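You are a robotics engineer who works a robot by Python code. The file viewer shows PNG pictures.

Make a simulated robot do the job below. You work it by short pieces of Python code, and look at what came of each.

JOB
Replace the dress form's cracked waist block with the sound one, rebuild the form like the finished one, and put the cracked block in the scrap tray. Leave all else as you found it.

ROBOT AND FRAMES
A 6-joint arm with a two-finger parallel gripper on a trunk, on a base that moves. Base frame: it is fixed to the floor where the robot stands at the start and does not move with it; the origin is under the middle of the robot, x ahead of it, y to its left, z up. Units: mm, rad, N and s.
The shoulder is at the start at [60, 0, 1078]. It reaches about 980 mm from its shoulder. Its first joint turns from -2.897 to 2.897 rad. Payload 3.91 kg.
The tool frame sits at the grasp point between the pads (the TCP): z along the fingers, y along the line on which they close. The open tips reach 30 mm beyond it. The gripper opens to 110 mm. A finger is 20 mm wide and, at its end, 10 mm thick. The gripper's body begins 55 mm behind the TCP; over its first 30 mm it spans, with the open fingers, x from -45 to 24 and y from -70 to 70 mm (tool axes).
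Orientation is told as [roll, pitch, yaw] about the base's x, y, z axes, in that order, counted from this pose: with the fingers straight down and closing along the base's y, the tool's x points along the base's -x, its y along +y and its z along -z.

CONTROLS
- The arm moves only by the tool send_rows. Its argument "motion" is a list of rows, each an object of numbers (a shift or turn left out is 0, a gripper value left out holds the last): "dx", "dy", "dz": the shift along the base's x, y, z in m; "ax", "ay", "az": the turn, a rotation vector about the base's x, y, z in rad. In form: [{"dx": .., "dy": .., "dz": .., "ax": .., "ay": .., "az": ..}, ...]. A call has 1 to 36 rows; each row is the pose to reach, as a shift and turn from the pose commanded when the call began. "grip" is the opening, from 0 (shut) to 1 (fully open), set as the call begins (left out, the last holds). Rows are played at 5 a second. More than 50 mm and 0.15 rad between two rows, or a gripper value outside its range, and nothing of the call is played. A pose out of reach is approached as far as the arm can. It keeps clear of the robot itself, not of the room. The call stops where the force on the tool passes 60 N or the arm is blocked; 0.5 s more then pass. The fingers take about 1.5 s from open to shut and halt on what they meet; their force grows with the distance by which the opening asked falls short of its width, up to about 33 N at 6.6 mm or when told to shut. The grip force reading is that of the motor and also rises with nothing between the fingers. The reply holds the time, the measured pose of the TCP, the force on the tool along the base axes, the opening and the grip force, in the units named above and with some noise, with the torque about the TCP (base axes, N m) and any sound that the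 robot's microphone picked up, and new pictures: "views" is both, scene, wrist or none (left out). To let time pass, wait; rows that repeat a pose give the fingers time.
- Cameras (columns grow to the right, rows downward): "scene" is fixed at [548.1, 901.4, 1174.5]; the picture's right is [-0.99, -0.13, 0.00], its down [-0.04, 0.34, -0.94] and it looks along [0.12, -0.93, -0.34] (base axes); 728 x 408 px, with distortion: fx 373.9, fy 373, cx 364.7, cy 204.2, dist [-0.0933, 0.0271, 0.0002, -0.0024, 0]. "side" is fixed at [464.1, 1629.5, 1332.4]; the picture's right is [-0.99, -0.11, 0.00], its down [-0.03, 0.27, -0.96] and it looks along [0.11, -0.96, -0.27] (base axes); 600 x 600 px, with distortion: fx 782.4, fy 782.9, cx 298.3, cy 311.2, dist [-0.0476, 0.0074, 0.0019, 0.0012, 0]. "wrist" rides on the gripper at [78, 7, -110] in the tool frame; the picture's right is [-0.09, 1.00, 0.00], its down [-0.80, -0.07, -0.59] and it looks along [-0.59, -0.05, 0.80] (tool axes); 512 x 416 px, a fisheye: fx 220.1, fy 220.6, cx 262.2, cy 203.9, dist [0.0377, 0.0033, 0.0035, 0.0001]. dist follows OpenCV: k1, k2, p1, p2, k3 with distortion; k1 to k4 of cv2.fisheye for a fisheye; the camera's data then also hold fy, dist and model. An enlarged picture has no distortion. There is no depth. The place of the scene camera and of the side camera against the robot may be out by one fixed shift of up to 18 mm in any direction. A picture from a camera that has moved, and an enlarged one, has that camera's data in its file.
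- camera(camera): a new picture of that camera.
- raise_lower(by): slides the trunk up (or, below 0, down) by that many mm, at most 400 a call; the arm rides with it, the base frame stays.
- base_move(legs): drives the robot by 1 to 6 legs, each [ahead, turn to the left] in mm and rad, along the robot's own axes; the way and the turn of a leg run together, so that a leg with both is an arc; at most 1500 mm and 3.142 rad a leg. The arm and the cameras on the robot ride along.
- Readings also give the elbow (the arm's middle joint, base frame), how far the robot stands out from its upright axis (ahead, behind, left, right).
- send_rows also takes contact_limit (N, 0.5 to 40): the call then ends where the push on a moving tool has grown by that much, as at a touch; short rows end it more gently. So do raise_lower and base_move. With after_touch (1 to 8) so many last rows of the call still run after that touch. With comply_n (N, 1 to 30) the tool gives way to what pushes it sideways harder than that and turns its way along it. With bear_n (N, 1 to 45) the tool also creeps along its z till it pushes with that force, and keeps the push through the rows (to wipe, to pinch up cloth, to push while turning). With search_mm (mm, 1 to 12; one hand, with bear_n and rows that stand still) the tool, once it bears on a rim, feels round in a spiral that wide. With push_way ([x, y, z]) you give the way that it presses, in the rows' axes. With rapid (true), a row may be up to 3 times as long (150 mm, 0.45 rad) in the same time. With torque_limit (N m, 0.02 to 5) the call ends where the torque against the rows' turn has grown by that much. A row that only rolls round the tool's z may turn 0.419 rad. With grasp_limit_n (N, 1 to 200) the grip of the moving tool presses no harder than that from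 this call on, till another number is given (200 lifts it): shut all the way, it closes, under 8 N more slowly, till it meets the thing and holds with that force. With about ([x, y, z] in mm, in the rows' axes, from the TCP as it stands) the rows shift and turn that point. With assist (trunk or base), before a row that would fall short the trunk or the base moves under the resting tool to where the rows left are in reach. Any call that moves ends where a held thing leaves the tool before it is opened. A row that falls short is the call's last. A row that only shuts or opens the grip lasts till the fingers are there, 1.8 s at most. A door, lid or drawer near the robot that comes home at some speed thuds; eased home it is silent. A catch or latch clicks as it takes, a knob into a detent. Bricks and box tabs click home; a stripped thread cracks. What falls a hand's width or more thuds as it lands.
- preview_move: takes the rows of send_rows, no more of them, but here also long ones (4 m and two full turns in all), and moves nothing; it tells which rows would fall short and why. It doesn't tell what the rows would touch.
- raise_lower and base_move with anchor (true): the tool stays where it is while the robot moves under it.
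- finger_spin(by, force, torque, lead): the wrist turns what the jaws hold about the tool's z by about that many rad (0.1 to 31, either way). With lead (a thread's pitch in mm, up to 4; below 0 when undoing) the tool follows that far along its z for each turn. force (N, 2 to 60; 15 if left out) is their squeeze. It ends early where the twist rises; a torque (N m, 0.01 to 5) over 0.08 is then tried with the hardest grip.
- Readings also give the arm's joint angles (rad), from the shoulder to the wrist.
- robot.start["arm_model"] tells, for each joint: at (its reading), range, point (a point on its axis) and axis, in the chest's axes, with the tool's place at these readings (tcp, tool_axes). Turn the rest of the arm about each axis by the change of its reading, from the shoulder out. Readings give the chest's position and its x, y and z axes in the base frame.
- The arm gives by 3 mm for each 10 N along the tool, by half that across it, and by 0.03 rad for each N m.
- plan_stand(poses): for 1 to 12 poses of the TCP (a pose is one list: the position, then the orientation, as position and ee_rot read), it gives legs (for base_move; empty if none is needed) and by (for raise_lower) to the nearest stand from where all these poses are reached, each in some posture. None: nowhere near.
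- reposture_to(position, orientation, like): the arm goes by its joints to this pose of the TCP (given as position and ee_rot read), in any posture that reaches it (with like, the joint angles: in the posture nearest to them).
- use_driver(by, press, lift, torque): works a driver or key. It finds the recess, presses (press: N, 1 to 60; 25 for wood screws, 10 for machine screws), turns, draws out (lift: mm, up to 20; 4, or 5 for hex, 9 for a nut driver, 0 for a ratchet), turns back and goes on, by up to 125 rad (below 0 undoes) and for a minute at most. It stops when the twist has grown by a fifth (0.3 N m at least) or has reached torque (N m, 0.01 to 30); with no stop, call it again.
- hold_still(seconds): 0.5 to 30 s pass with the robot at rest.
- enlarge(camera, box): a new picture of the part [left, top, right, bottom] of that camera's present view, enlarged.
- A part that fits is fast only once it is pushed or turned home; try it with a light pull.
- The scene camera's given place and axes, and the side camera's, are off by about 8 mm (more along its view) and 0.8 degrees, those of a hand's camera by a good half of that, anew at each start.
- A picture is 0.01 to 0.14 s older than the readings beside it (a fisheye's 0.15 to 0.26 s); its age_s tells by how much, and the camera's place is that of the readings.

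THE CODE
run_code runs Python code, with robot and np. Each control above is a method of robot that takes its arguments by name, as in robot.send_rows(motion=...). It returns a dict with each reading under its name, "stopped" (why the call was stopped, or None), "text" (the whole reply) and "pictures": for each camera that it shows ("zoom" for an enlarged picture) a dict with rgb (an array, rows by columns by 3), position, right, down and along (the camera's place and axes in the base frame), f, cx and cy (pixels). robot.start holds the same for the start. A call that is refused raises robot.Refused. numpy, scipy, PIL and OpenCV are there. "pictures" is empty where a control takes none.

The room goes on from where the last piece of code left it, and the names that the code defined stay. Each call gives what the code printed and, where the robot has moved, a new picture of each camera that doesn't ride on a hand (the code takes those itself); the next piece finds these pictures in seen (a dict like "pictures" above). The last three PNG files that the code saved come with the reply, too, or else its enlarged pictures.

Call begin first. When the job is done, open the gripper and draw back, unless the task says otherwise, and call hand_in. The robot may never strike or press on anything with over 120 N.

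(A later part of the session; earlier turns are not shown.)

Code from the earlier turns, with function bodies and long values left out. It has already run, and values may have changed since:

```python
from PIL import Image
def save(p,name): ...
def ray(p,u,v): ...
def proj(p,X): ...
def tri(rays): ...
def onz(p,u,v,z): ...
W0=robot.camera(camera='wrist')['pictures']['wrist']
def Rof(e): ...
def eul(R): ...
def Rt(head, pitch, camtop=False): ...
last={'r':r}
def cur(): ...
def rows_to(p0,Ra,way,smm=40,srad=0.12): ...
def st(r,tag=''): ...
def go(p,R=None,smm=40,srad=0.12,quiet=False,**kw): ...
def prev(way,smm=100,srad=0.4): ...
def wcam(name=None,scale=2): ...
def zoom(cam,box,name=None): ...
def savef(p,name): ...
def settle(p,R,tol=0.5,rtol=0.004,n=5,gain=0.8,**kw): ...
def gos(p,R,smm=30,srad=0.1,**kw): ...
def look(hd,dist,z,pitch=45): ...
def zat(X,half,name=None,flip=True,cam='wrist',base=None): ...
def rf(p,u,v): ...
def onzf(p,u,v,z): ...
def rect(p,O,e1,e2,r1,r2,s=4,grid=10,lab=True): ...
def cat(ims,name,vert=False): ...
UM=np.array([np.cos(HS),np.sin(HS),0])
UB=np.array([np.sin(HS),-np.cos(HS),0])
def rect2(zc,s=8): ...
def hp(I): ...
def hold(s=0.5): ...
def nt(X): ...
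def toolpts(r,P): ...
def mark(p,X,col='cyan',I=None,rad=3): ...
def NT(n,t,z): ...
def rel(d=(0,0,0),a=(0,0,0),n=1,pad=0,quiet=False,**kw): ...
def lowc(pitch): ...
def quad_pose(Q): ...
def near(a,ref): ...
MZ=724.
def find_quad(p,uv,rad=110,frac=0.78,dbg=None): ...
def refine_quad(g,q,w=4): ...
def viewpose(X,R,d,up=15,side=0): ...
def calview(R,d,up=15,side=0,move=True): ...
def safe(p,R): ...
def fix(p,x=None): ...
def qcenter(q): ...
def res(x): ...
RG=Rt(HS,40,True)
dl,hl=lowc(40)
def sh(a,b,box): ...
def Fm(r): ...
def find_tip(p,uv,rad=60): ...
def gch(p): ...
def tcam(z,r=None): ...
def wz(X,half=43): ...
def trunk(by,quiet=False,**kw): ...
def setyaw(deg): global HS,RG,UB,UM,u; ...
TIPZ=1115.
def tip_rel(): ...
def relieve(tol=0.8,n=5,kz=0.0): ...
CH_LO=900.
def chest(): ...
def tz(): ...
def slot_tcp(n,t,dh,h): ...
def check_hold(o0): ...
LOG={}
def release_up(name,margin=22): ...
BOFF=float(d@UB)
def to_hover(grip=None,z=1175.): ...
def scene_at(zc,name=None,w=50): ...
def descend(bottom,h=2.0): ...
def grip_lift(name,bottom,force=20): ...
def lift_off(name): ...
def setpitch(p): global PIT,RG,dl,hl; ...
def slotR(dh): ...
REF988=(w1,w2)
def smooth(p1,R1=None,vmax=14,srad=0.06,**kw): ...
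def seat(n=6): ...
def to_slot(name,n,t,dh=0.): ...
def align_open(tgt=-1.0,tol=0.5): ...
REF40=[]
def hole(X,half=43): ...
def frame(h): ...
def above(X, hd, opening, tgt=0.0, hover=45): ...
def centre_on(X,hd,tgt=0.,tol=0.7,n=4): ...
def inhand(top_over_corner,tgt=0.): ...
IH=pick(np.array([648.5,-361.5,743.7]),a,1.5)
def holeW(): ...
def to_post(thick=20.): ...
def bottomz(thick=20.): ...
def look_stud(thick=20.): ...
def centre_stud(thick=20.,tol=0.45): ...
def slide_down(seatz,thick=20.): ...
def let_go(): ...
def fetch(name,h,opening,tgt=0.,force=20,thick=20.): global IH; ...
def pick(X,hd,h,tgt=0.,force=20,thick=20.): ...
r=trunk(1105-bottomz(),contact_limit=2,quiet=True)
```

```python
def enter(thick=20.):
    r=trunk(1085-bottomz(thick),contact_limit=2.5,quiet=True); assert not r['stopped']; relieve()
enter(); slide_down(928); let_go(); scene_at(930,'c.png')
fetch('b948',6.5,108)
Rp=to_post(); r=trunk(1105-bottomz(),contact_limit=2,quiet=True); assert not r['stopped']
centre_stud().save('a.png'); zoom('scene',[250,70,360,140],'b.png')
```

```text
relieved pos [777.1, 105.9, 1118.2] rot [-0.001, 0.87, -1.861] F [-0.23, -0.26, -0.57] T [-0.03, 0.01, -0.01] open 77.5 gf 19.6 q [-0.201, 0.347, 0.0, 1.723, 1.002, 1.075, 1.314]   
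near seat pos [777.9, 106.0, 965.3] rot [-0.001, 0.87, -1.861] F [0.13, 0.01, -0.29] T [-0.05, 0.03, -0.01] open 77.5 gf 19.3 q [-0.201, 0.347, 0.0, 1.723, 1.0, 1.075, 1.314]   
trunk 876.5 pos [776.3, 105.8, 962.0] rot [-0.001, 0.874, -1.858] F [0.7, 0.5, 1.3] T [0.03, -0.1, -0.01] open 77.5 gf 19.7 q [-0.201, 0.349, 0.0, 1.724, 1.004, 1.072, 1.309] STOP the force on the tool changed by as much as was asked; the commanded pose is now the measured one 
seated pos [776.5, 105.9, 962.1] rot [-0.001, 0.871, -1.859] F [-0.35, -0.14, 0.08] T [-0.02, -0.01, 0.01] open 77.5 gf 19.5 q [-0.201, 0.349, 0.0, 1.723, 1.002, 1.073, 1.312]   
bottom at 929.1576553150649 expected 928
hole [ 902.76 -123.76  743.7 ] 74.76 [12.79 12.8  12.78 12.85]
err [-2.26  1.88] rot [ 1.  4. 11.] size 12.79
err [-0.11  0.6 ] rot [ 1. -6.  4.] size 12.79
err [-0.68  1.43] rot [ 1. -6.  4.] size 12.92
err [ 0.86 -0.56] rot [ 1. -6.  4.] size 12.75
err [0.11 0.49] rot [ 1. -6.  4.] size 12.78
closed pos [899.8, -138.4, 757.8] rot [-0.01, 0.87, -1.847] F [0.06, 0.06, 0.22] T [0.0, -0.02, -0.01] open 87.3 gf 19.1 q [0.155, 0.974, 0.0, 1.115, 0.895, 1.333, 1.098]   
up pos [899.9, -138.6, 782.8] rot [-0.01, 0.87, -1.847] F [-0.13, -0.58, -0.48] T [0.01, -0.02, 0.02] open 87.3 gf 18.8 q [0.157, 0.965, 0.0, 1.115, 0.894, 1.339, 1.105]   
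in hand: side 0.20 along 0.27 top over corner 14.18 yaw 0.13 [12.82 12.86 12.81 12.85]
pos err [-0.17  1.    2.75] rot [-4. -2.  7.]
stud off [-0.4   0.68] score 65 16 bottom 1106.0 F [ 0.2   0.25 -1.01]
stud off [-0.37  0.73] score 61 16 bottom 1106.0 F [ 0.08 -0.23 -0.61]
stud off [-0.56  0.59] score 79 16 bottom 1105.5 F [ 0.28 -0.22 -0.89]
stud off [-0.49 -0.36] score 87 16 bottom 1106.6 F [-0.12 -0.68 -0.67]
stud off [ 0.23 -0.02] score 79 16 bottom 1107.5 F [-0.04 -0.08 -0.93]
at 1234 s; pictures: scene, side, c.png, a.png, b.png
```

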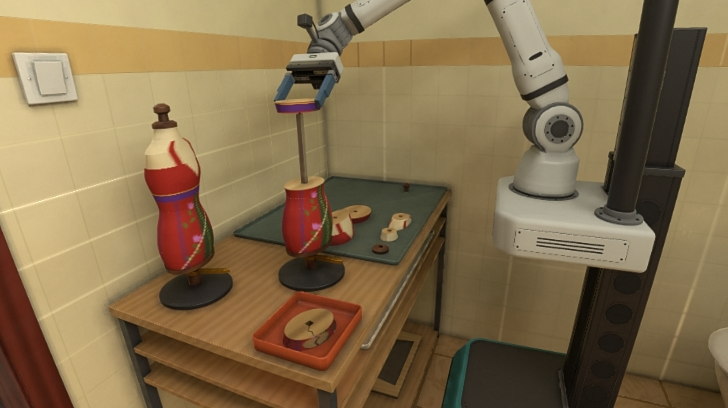

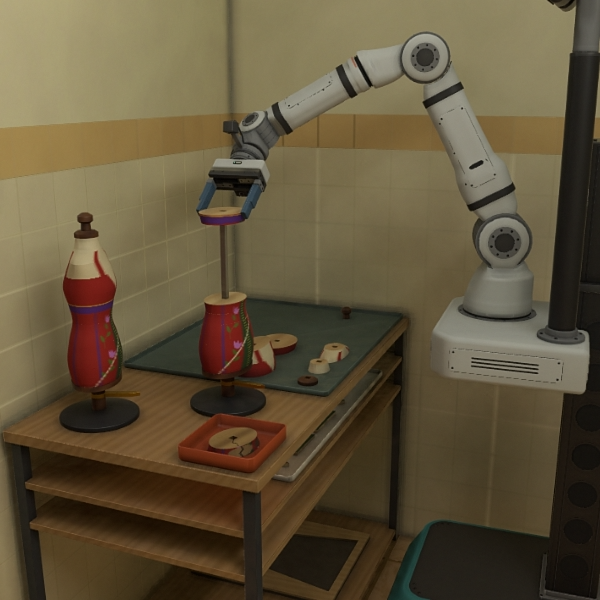

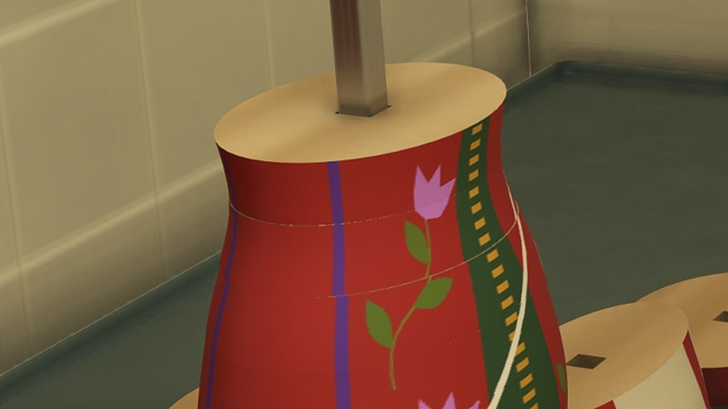

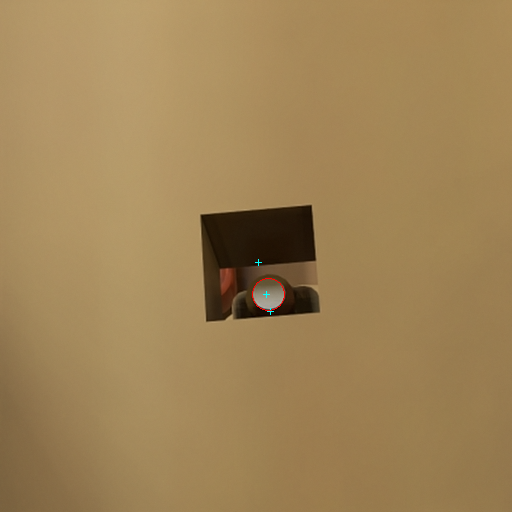

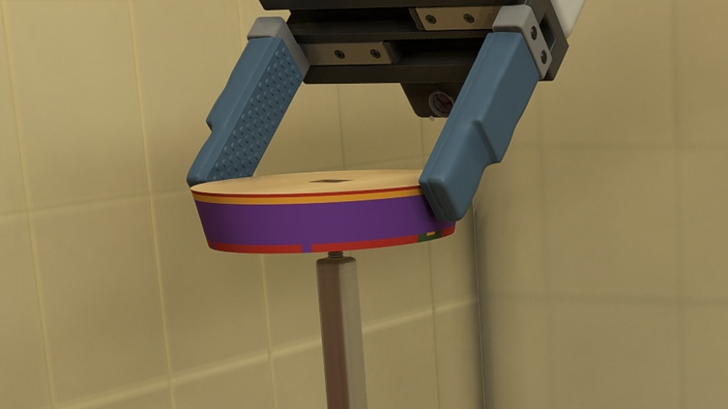

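```python
enter(); slide_down(948); let_go(); scene_at(945,'c.png')
fetch('b968',6.5,110)
Rp=to_post(); r=trunk(1105-bottomz(),contact_limit=2,quiet=True); assert not r['stopped']
centre_stud().save('a.png'); zoom('scene',[250,70,360,140],'b.png')
```

```text
relieved pos [777.3, 105.0, 1116.7] rot [-0.004, 0.875, -1.86] F [0.39, -0.06, -0.64] T [0.0, -0.01, 0.0] open 87.3 gf 18.5 q [-0.199, 0.353, 0.0, 1.728, 1.009, 1.075, 1.302]   
near seat pos [777.2, 106.2, 987.1] rot [-0.007, 0.874, -1.858] F [0.34, 0.03, -0.67] T [-0.02, -0.06, -0.01] open 87.3 gf 18.7 q [-0.201, 0.354, 0.0, 1.73, 1.011, 1.072, 1.299]   
trunk 900.0 pos [777.8, 106.6, 983.2] rot [-0.007, 0.877, -1.858] F [0.0, 1.0, 0.8] T [0.06, 0.05, -0.01] open 87.3 gf 18.3 q [-0.199, 0.354, 0.0, 1.728, 1.011, 1.075, 1.3] STOP the force on the tool changed by as much as was asked; the commanded pose is now the measured one 
seated pos [777.8, 106.6, 983.2] rot [-0.007, 0.877, -1.858] F [0.5, -0.13, 1.11] T [0.06, 0.02, -0.03] open 87.3 gf 18.5 q [-0.199, 0.354, 0.0, 1.728, 1.011, 1.075, 1.3]   
bottom at 950.5473534532554 expected 948
hole [ 725.9  -241.03  743.7 ] 74.02 [12.69 12.69 12.68 12.72]
err [-0.47 -1.21] rot [-1. -2. 10.] size 12.68
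err [-1.15 -0.35] rot [ 1. -2.  2.] size 12.73
err [ 0.29 -0.47] rot [ 1. -2.  1.] size 12.84
err [0.21 0.65] rot [ 2. -1.  3.] size 12.87
closed pos [723.1, -256.5, 755.5] rot [0.011, 0.875, -1.845] F [-0.18, -0.03, 0.08] T [0.0, -0.06, -0.02] open 98.0 gf 17.5 q [0.457, 0.749, 0.0, 1.571, 0.808, 1.354, 0.754]   
up pos [723.6, -256.2, 779.6] rot [0.009, 0.875, -1.847] F [0.25, -0.09, -1.02] T [-0.01, 0.0, 0.0] open 98.0 gf 17.2 q [0.457, 0.744, 0.0, 1.573, 0.808, 1.356, 0.756]   
in hand: side 0.21 along 0.27 top over corner 15.77 yaw 0.34 [12.97 13.   12.97 13.01]
pos err [-0.39 -0.39  0.79] rot [0. 7. 1.]
stud off [-0.13  0.1 ] score 108 16 bottom 1106.5 F [ 0.   -0.05 -0.79]
at 1315 s; pictures: scene, side, c.png, a.png, b.png
```

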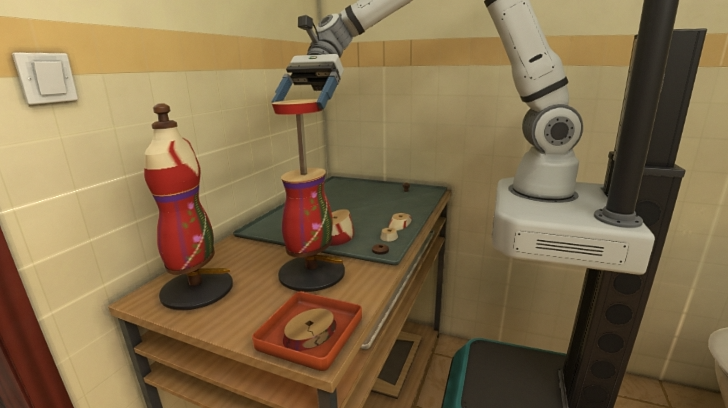

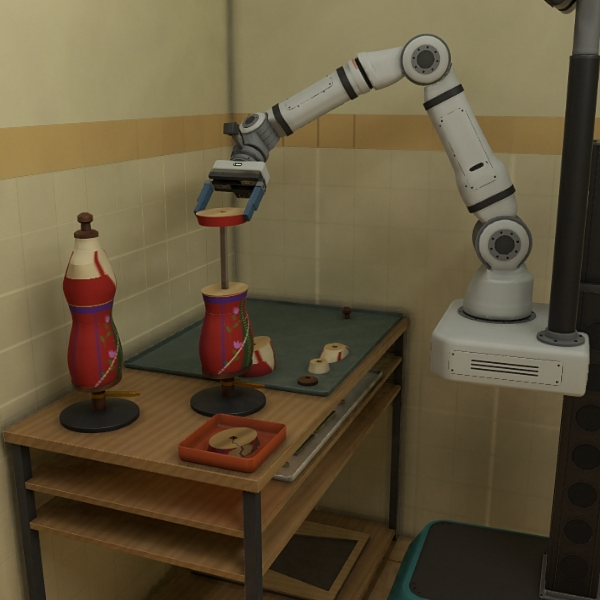

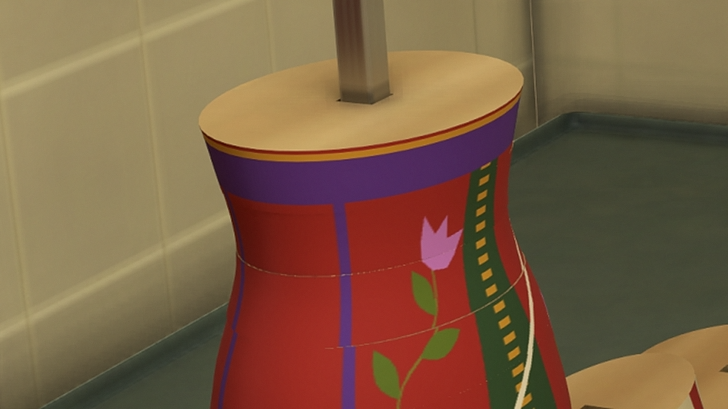

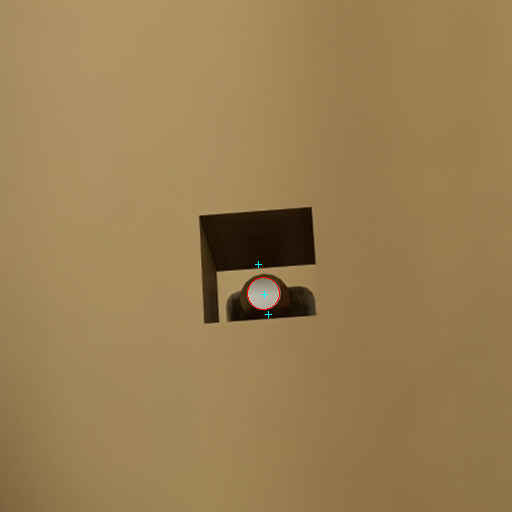

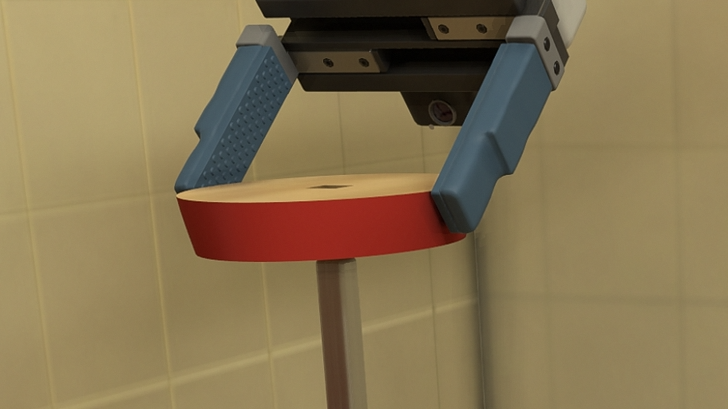

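```python
def slide_down(seatz,thick=20.):
    o0=last['r']['opening']
    for i in range(6):
        r=trunk(seatz+7-bottomz(thick),contact_limit=3,quiet=True)
        if not r['stopped']: break
        relieve()
    assert abs(bottomz(thick)-seatz-7)<3.5; check_hold(o0)
    r=hold(); st(r,'near seat')
    r=trunk(-12,contact_limit=2.0,quiet=True); assert r['stopped']; hold(); seat(); print('bottom at',bottomz(thick),'expected',seatz)
    assert abs(bottomz(thick)-seatz)<4
enter(); slide_down(968); let_go(); scene_at(960,'c.png')
go(NT(700,10,1175),RG,quiet=True,smm=25)
setpitch(60)
p,R=LOG['b988']['down']; hd=np.arctan2(R[1,2],R[0,2]); um,ub=frame(hd)
XS=p+um*(dl+2)+ub*BOFF; XS[2]=MZ+60
go(NT(700,10,1175),RG,quiet=True); trunk(CH_LO-chest(),quiet=True)
c,a,z=above(XS,hd,110,2.0,hover=25); save(z,'a.png')
c,a,z=centre_on(c,a,2.0,tol=0.8,n=4)
```

```text
relieved pos [778.3, 105.5, 1116.5] rot [0.008, 0.874, -1.848] F [0.08, -0.29, -0.81] T [-0.05, -0.01, -0.01] open 98.0 gf 16.5 q [-0.201, 0.351, 0.0, 1.726, 1.007, 1.072, 1.3]   
near seat pos [778.7, 106.4, 1003.9] rot [0.01, 0.874, -1.848] F [-0.78, -0.26, -0.55] T [-0.03, 0.0, -0.01] open 98.0 gf 17.0 q [-0.201, 0.351, 0.0, 1.728, 1.007, 1.07, 1.297]   
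trunk 919.1 pos [779.2, 105.7, 1001.6] rot [0.012, 0.874, -1.846] F [-0.1, 0.7, 1.8] T [0.01, -0.03, -0.02] open 98.0 gf 17.2 q [-0.201, 0.353, 0.0, 1.73, 1.012, 1.066, 1.29] STOP the force on the tool changed by as much as was asked; the commanded pose is now the measured one 
seated pos [779.2, 105.7, 1001.6] rot [0.012, 0.874, -1.846] F [-0.31, 0.4, 0.2] T [0.03, -0.04, 0.05] open 98.0 gf 17.5 q [-0.201, 0.353, 0.0, 1.73, 1.011, 1.068, 1.292]   
bottom at 970.4089321955272 expected 968
hole [760.97 -86.32 784.  ] 74.05 [12.75 12.77 12.75 12.74]
err [1.56 1.22] rot [-4.  0. -1.] size 12.76
err [1.27 1.15] rot [-3. -0. -2.] size 12.69
err [-0.28  0.53] rot [-2. -0. -1.] size 12.74
at 1353 s; pictures: scene, side, c.png, a.png
```

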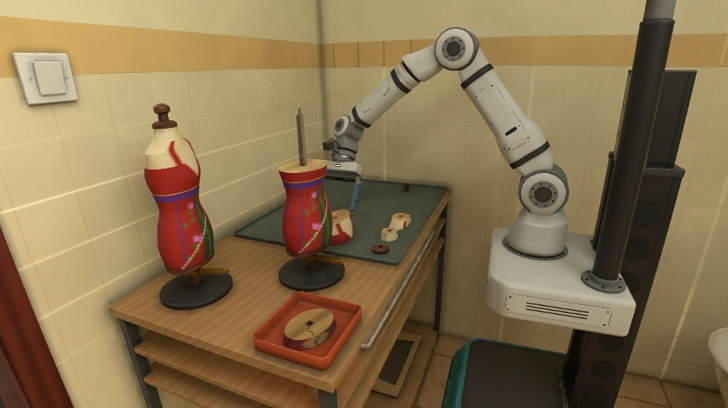

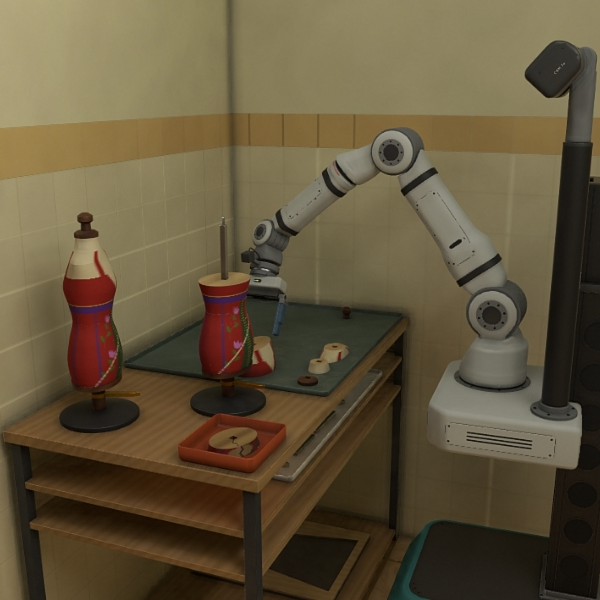

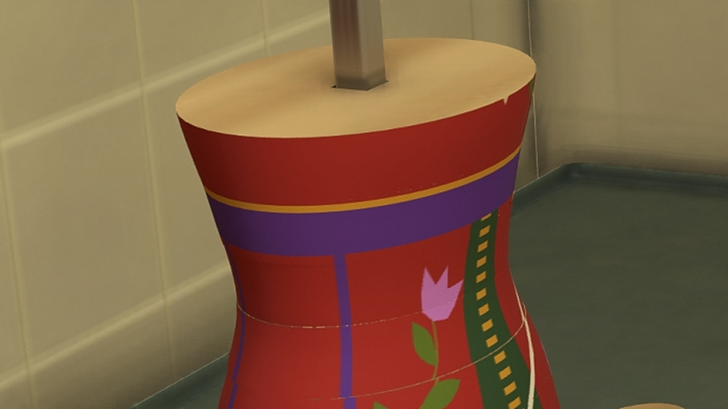

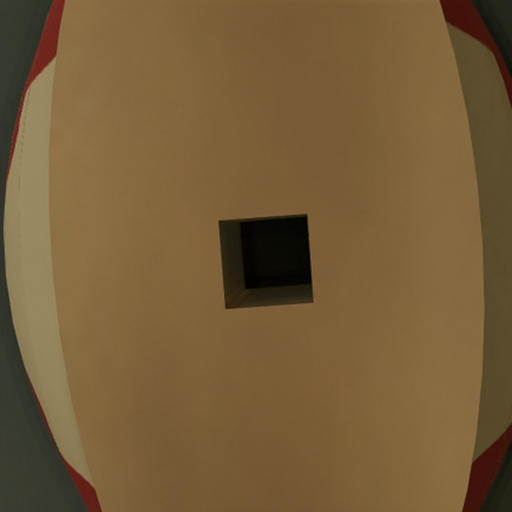

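```python
def hole(X,half=None):
    dist=np.linalg.norm(np.array(X)-tcam(W0)['position'])
    half=half or int(max(43,43*128/dist))
    z=wz(X,half); q=find_quad(z,proj(z,X)[0]); c,a,L=quad_pose([onz(z,*x,X[2]) for x in q]); return c,a,L,z,q
IH=pick(c,a,1.2,tgt=2.0,force=25,thick=60.)
w=wz(cur()[0]+UM*(dl+2)+[0,0,25],55)
cat([Image.fromarray(s['rgb']) for s in (w,REF988[1])],'a.png'); zoom('scene',[300,170,420,252],'b.png')
```

```text
err [-0.23  0.48] rot [-2. -0. -2.] size 12.75
err [-0.67  1.23] rot [-2. -0. -1.] size 12.81
err [0.1  0.09] rot [-1.  1. -1.] size 12.81
 pos [760.8, -94.1, 754.8] rot [0.001, 0.525, -1.848] F [0.1, -0.8, 1.5] T [0.02, 0.04, 0.0] open 109.7 gf 0.1 q [0.077, 0.538, 0.0, 1.758, 0.649, 0.976, 1.129] STOP stopped in row 10: the force on the tool changed by as much as was asked; the commanded pose now lies on the row's line, as far along as the tool got 
mat pos [760.8, -94.1, 754.8] rot [0.001, 0.525, -1.848] F [-0.09, -0.48, 0.63] T [0.03, 0.04, 0.0] open 109.7 gf 0.1 q [0.077, 0.538, 0.0, 1.758, 0.649, 0.976, 1.129]   
closed pos [760.1, -92.9, 756.8] rot [0.001, 0.525, -1.848] F [-0.46, -0.02, 0.63] T [0.03, 0.07, 0.06] open 98.1 gf 22.6 q [0.079, 0.532, 0.0, 1.759, 0.648, 0.979, 1.131]   
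up pos [759.7, -93.6, 782.6] rot [-0.001, 0.523, -1.847] F [-0.04, 0.03, -2.71] T [-0.05, -0.01, -0.01] open 98.1 gf 22.5 q [0.077, 0.531, 0.0, 1.758, 0.646, 0.981, 1.136]   
in hand: side 0.14 along 2.63 top over corner 57.59 yaw -0.22 [12.6  12.64 12.61 12.6 ]
at 1370 s; pictures: scene, side, a.png, b.png
```

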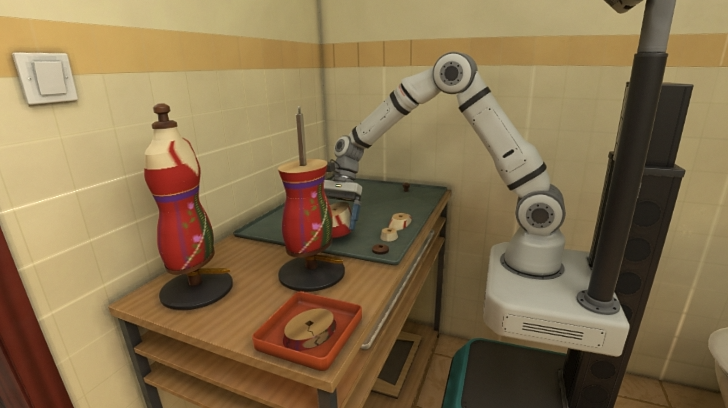

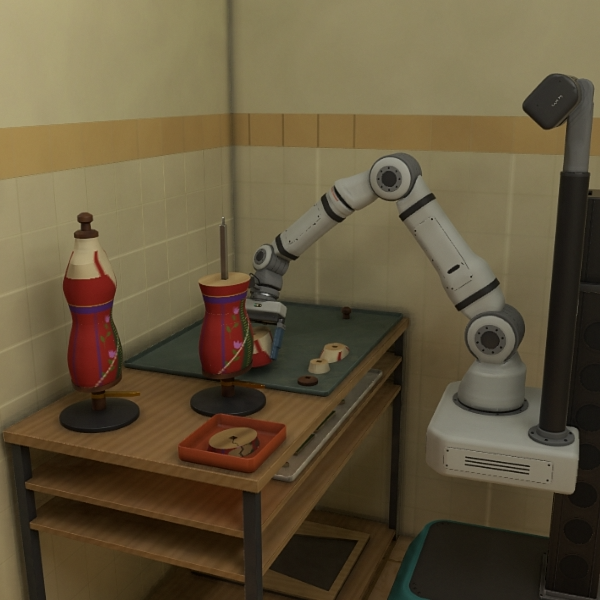

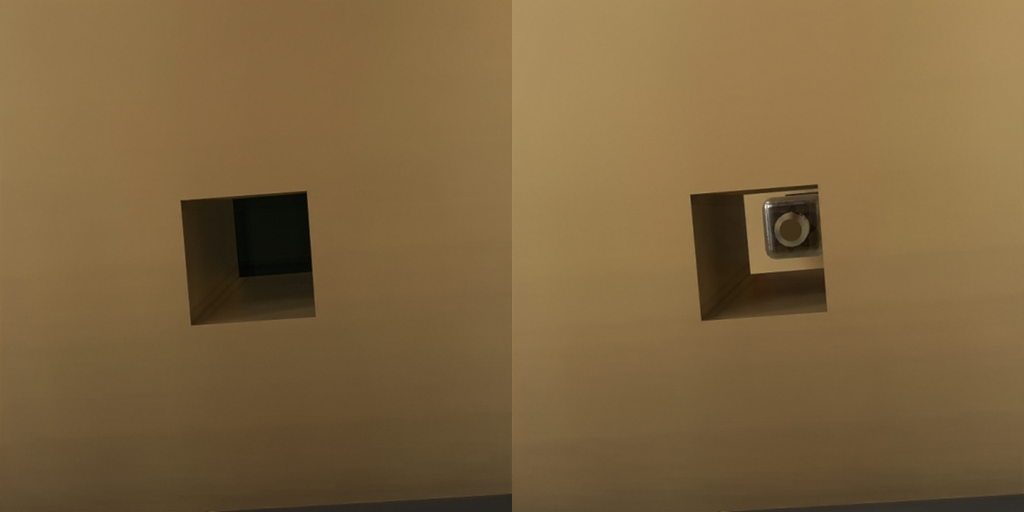

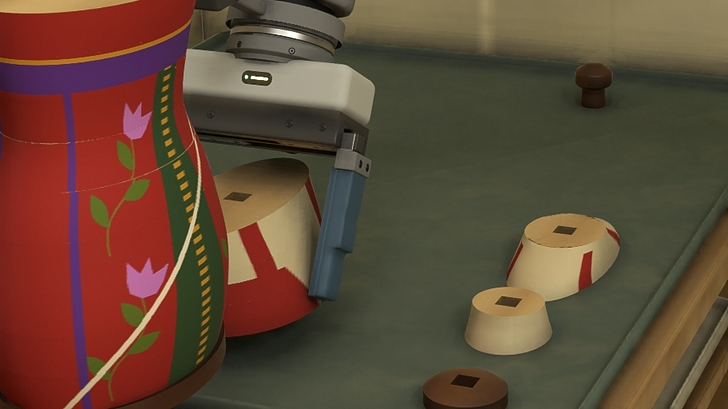

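```python
Rp=to_post(60.)
def look60():
    hold(); X=holeW(); z=wz(cur()[0]+UM*(dl+2)+[0,0,25],55)
    B=X-[0,0,60]; sq=[B+UB*a*6.38+UM*b*6.38 for a in(-1,1) for b in (-1,1)]
    I=mark(z,sq+[[X[0],X[1],TIPZ]],rad=2); print('bottom',bottomz(60.),'pred tip',proj(z,[X[0],X[1],TIPZ]),'F',Fm(last['r']))
    return z,I
z,I=look60(); I.crop((156,156,356,356)).resize((1000,1000),Image.LANCZOS).save('a.png'); zoom('side',[180,150,270,240],'b.png')
```

```text
pos err [0.74 2.37 0.05] rot [ 2. -3.  2.]
pos err [-0.41 -0.22  0.51] rot [ 2. -3.  2.]
bottom 1132.9979835783472 pred tip [[279.04 226.81]] F [-0.27  0.07 -2.61]
at 1401 s; pictures: scene, side, a.png, b.png
```

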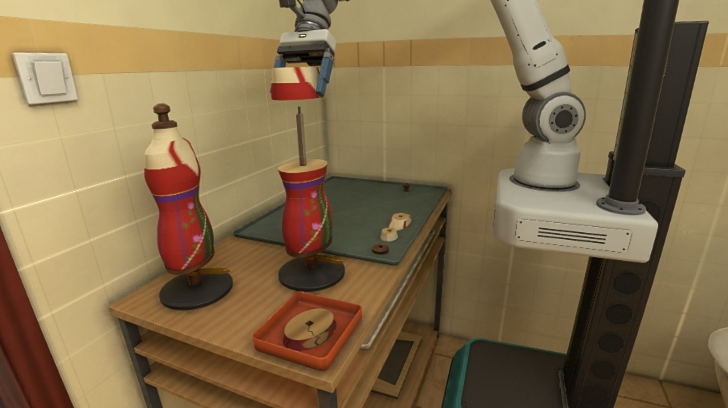

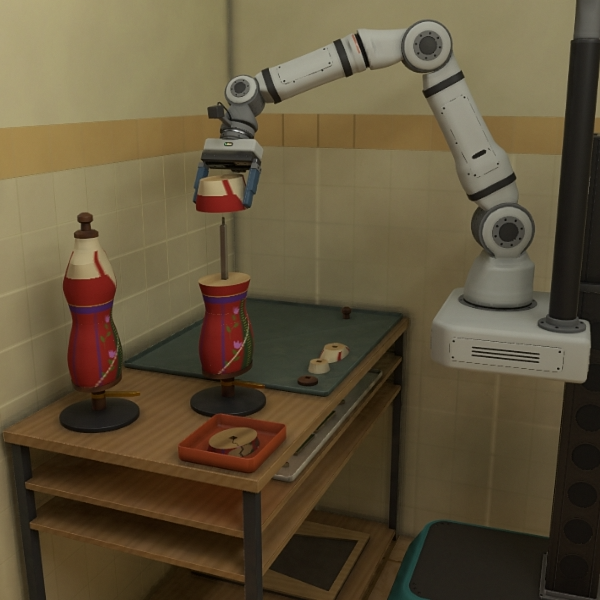

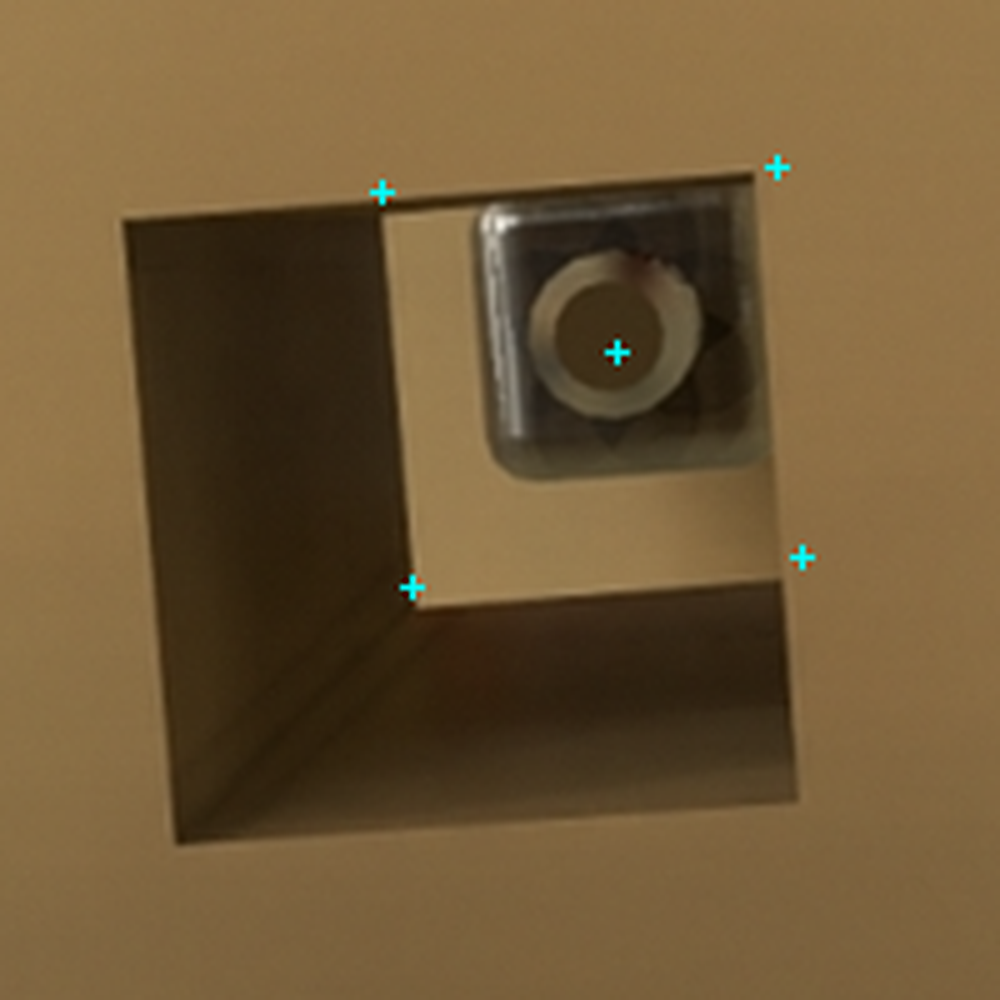

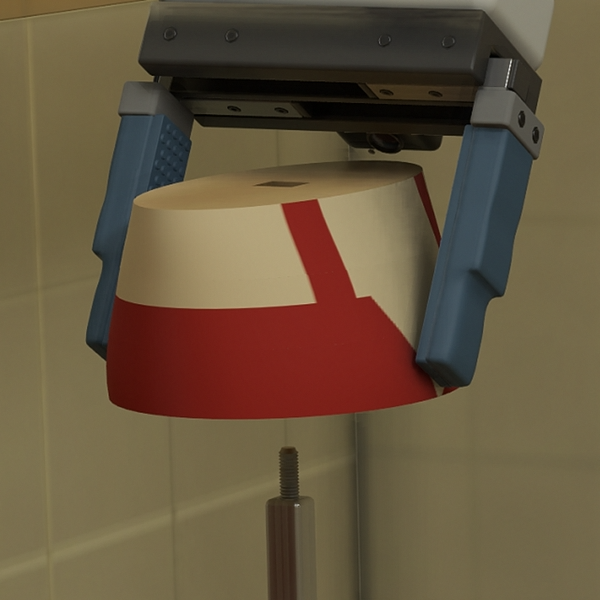

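```python
rel(UM*0.8-UB*0.3,n=2,pad=2)
r=trunk(1104-bottomz(60.),contact_limit=2)
z,I=look60(); I.crop((156,156,356,356)).resize((1000,1000),Image.LANCZOS).save('a.png')
```

```text
pos [780.9, 112.6, 1166.4] rot [-0.003, 0.521, -1.848] F [-0.19, -0.02, -2.63] T [-0.02, 0.03, 0.0] open 98.1 gf 22.5 q [-0.311, 0.358, 0.0, 1.578, 0.56, 1.082, 1.688]   
trunk 1051.9 pos [779.6, 113.9, 1137.3] rot [-0.001, 0.521, -1.848] F [1.2, -0.2, -1.5] T [-0.01, 0.02, 0.02] open 98.1 gf 22.7 q [-0.312, 0.36, 0.0, 1.581, 0.562, 1.077, 1.686]   
bottom 1103.197983578347 pred tip [[271.05 235.03]] F [-0.03  0.17 -2.99]
at 1404 s; pictures: scene, side, a.png
```

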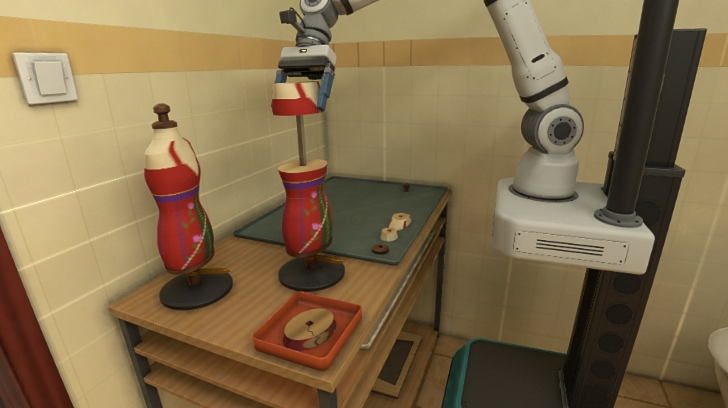

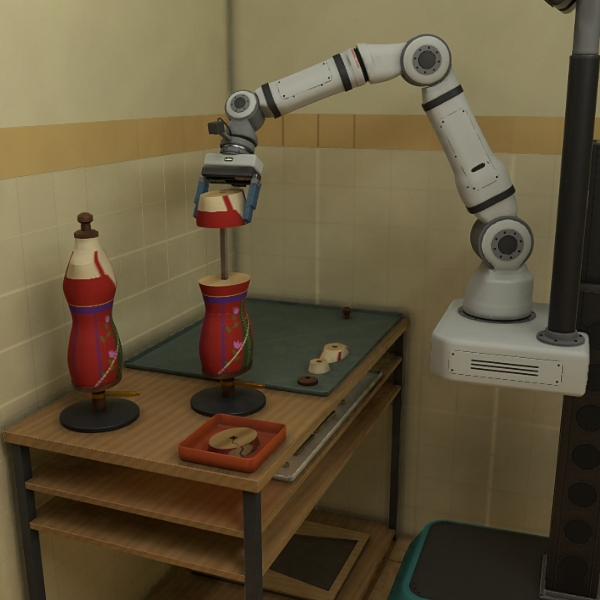

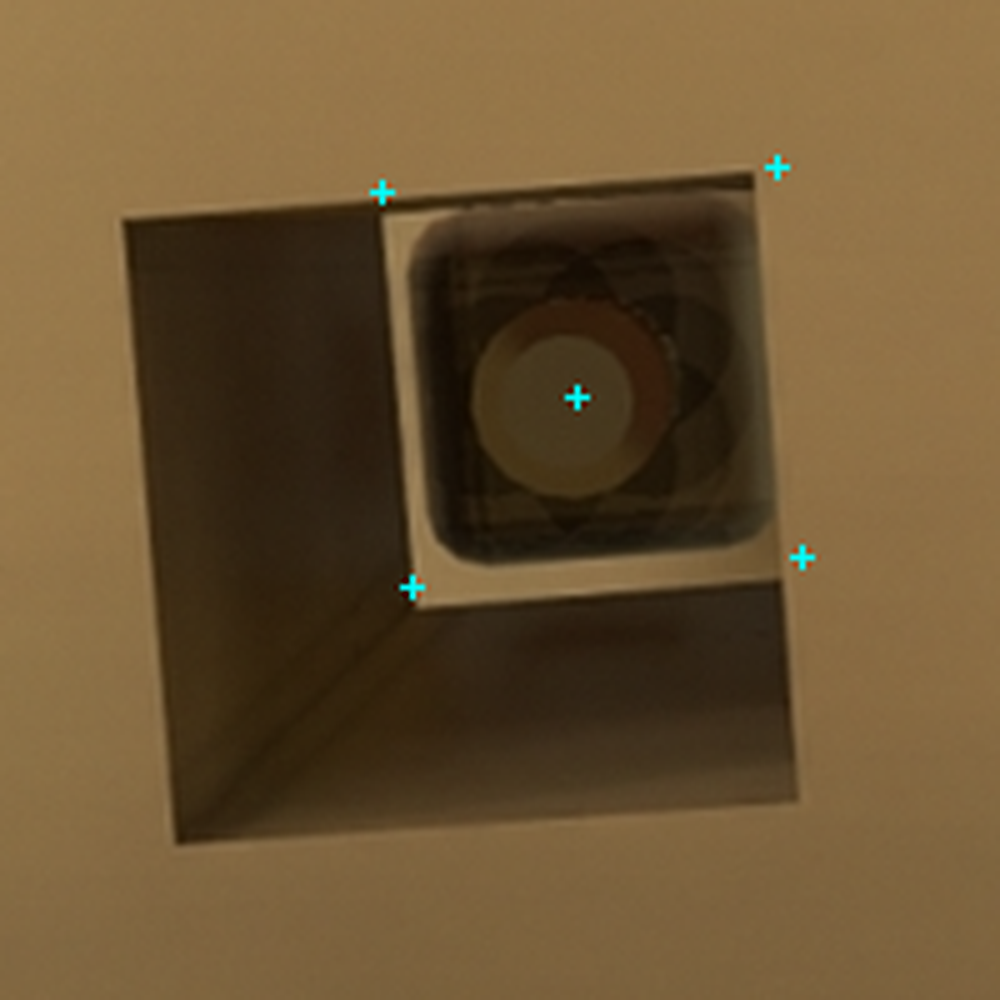

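```python
ims=[]
for b in (1088,1068,1048,1030):
    r=trunk(b-bottomz(60.),contact_limit=2.0,quiet=True); r=hold(); st(r,str(b))
    ims.append(Image.fromarray(zoom('side',[175,175,275,275])['rgb']).resize((400,400)))
    if r['stopped'] or abs(bottomz(60.)-b)>3.5: break
    if np.hypot(*Fm(r)[:2])>1: relieve()
cat(ims,'a.png')
```

```text
trunk 1041.5 pos [780.8, 114.2, 1128.0] rot [-0.003, 0.521, -1.848] F [-0.4, 0.5, -2.1] T [0.0, 0.01, 0.01] open 98.1 gf 22.9 q [-0.314, 0.36, 0.0, 1.576, 0.56, 1.08, 1.689] STOP the force on the tool changed by as much as was asked; the commanded pose is now the measured one 
1088 pos [780.8, 114.1, 1127.8] rot [-0.003, 0.521, -1.848] F [-0.35, -0.12, -2.35] T [-0.02, 0.04, 0.02] open 98.1 gf 22.6 q [-0.314, 0.36, 0.0, 1.578, 0.56, 1.08, 1.689]
at 1406 s; pictures: scene, side, a.png
```

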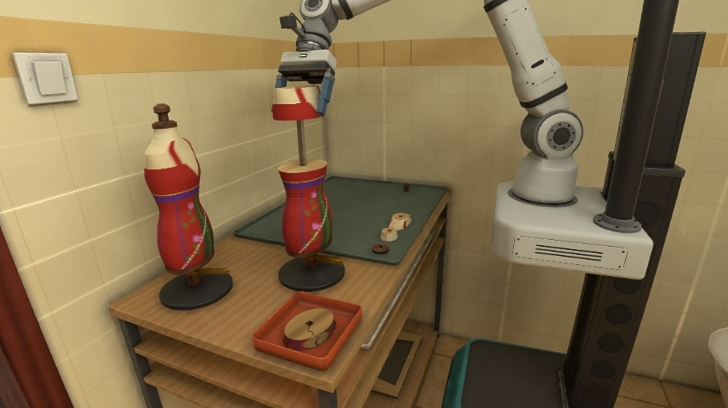

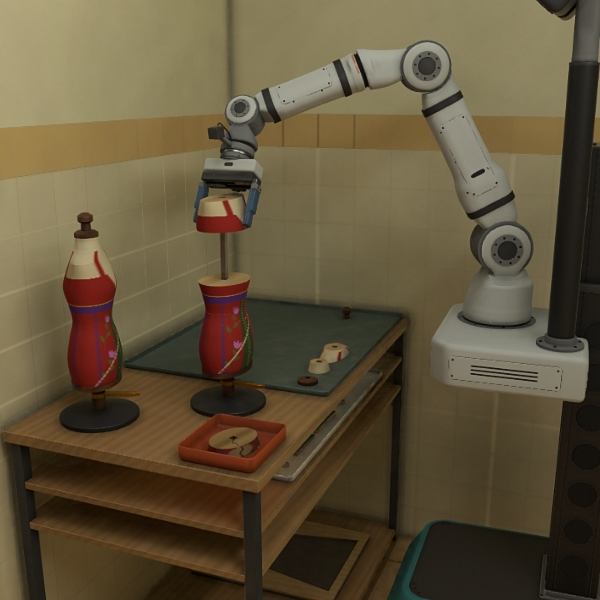

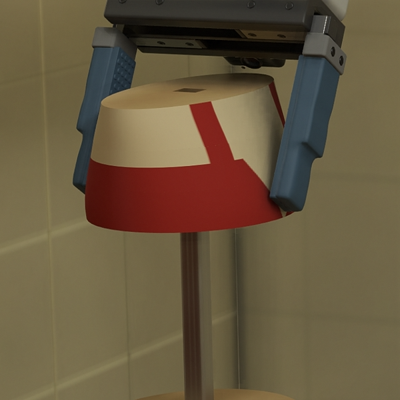

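```python
ims=[]
for b in (1086,1068,1048,1030):
    r=trunk(b-bottomz(60.),contact_limit=2.5,quiet=True); s=r['stopped']; r=hold(); st(r,str(b))
    ims.append(Image.fromarray(zoom('side',[175,175,275,275])['rgb']).resize((400,400)))
    if s: break
    if np.hypot(*Fm(r)[:2])>1: relieve()
cat(ims,'a.png'); z,I=look60(); save(z,'b.png')
```

```text
1086 pos [780.0, 113.3, 1118.4] rot [-0.003, 0.521, -1.848] F [0.37, 0.4, -2.28] T [-0.04, 0.02, -0.01] open 98.1 gf 22.6 q [-0.314, 0.361, 0.0, 1.585, 0.562, 1.072, 1.682]   
1068 pos [779.4, 113.5, 1102.0] rot [-0.003, 0.521, -1.848] F [0.32, -0.02, -2.47] T [-0.02, 0.02, 0.02] open 98.1 gf 22.5 q [-0.314, 0.361, 0.0, 1.583, 0.562, 1.075, 1.686]   
1048 pos [780.8, 113.5, 1081.3] rot [-0.003, 0.523, -1.85] F [0.54, 0.93, -2.3] T [0.01, 0.0, 0.01] open 98.1 gf 22.0 q [-0.312, 0.36, 0.0, 1.581, 0.562, 1.077, 1.684]   
relieved pos [780.8, 113.5, 1081.1] rot [-0.003, 0.523, -1.85] F [0.34, 1.57, -2.11] T [0.04, 0.03, 0.0] open 98.1 gf 22.6 q [-0.312, 0.36, 0.0, 1.581, 0.562, 1.077, 1.684]   
1030 pos [780.8, 114.1, 1063.2] rot [-0.002, 0.523, -1.846] F [-0.65, -0.24, -2.27] T [0.0, 0.04, -0.03] open 98.1 gf 22.0 q [-0.314, 0.361, 0.0, 1.58, 0.56, 1.077, 1.688]   
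bottom 1029.7169063920815 pred tip [[223.79 282.66]] F [-0.46  0.21 -1.78]
at 1422 s; pictures: scene, side, a.png, b.png
```

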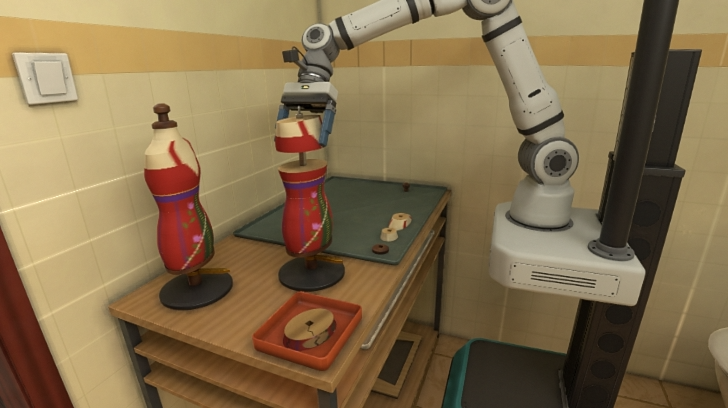

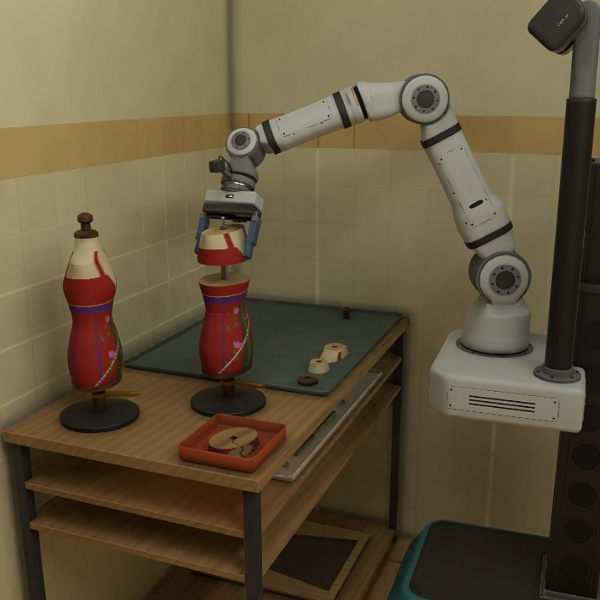

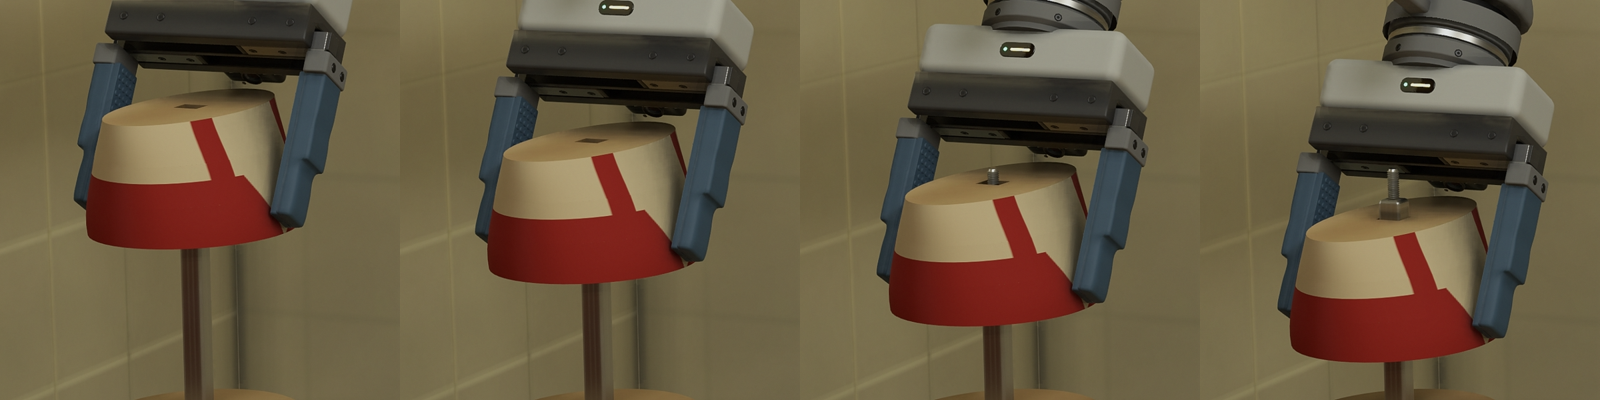

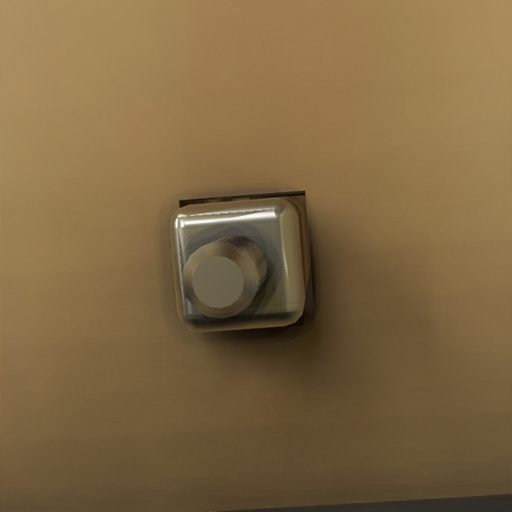

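```python
slide_down(988,60.); let_go(); scene_at(1000,'c.png',w=60)
go(NT(700,10,1175),RG,quiet=True,smm=25); setpitch(40)
fetch('b1048',1.0,82,tgt=-0.5)
save(IH['z'],'a.png'); zoom('scene',[350,180,450,240],'b.png')
```

```text
near seat pos [779.3, 113.8, 1030.8] rot [-0.004, 0.523, -1.846] F [-1.51, 0.2, -2.12] T [-0.03, 0.03, -0.02] open 98.1 gf 22.2 q [-0.312, 0.363, 0.0, 1.581, 0.562, 1.075, 1.686]   
trunk 947.4 pos [779.3, 113.7, 1030.5] rot [-0.004, 0.523, -1.846] F [-1.7, -0.1, -1.3] T [-0.03, 0.05, -0.03] open 98.1 gf 22.5 q [-0.314, 0.363, 0.0, 1.583, 0.562, 1.073, 1.684] STOP the force on the tool changed by as much as was asked; the commanded pose is now the measured one 
seated pos [780.5, 112.7, 1027.3] rot [-0.004, 0.523, -1.848] F [-1.4, 2.01, -1.26] T [0.05, -0.02, -0.02] open 98.1 gf 22.8 q [-0.312, 0.365, 0.0, 1.587, 0.567, 1.07, 1.677]   
Traceback (most recent call last):
  File "code96", line 1, in <module>
    slide_down(988,60.); let_go(); scene_at(1000,'c.png',w=60)
    ~~~~~~~~~~^^^^^^^^^
  File "code90", line 9, in slide_down
    r=trunk(-12,contact_limit=2.0,quiet=True); assert r['stopped']; hold(); seat(); print('bottom at',bottomz(thick),'expected',seatz)
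                                                                            ~~~~^^
  File "code70", line 5, in seat
    st(last['r'],'seated'); assert Fm(last['r'])[2]>-0.5
                                   ^^^^^^^^^^^^^^^^^^^^^
AssertionError
at 1432 s; pictures: scene, side
```

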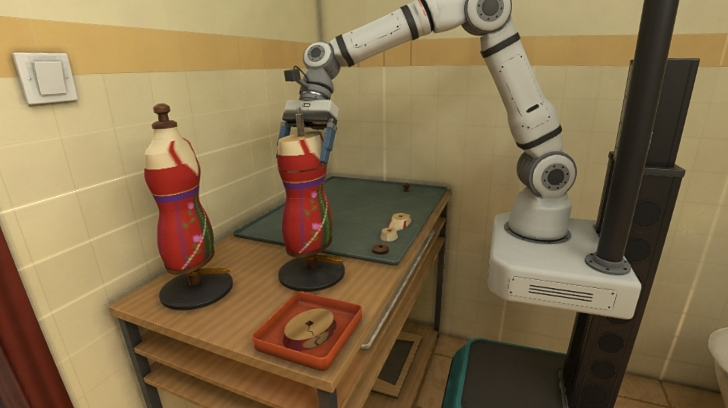

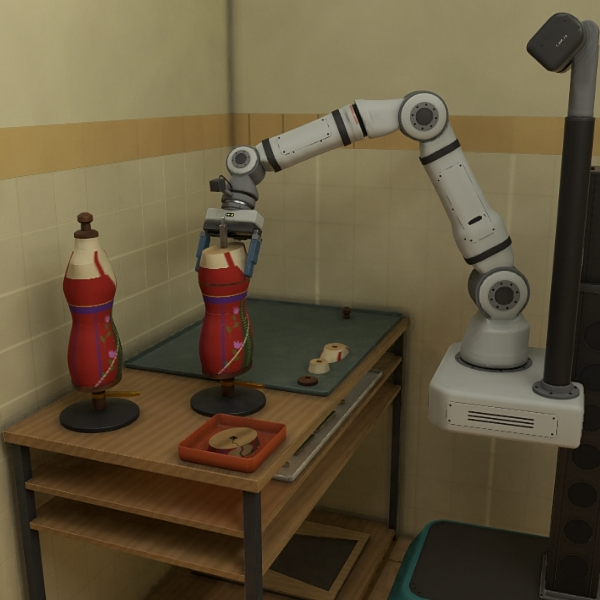

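```python
relieve(); print(bottomz(60.))
r=trunk(-9,contact_limit=3.5); hold(); print(bottomz(60.)); seat(); print(bottomz(60.))
scene_at(1000,'c.png',w=60)
```

```text
relieved pos [780.5, 113.1, 1026.4] rot [-0.005, 0.521, -1.847] F [-0.55, -0.06, -2.57] T [0.02, -0.01, 0.0] open 98.1 gf 22.5 q [-0.312, 0.365, 0.0, 1.588, 0.564, 1.068, 1.679]   
992.9998617439301
trunk 940.8 pos [780.3, 113.6, 1022.0] rot [0.0, 0.523, -1.847] F [0.1, -0.1, -1.3] T [-0.02, 0.01, 0.03] open 98.1 gf 23.1 q [-0.314, 0.36, 0.0, 1.587, 0.564, 1.07, 1.682] STOP the force on the tool changed by as much as was asked; the commanded pose is now the measured one 
988.6130255987127
seated pos [780.4, 113.6, 1021.9] rot [0.003, 0.525, -1.846] F [0.22, 0.3, 0.09] T [0.01, 0.04, 0.05] open 98.1 gf 22.7 q [-0.314, 0.361, 0.0, 1.585, 0.564, 1.07, 1.681]   
988.5278232479418
at 1441 s; pictures: scene, side, c.png
```

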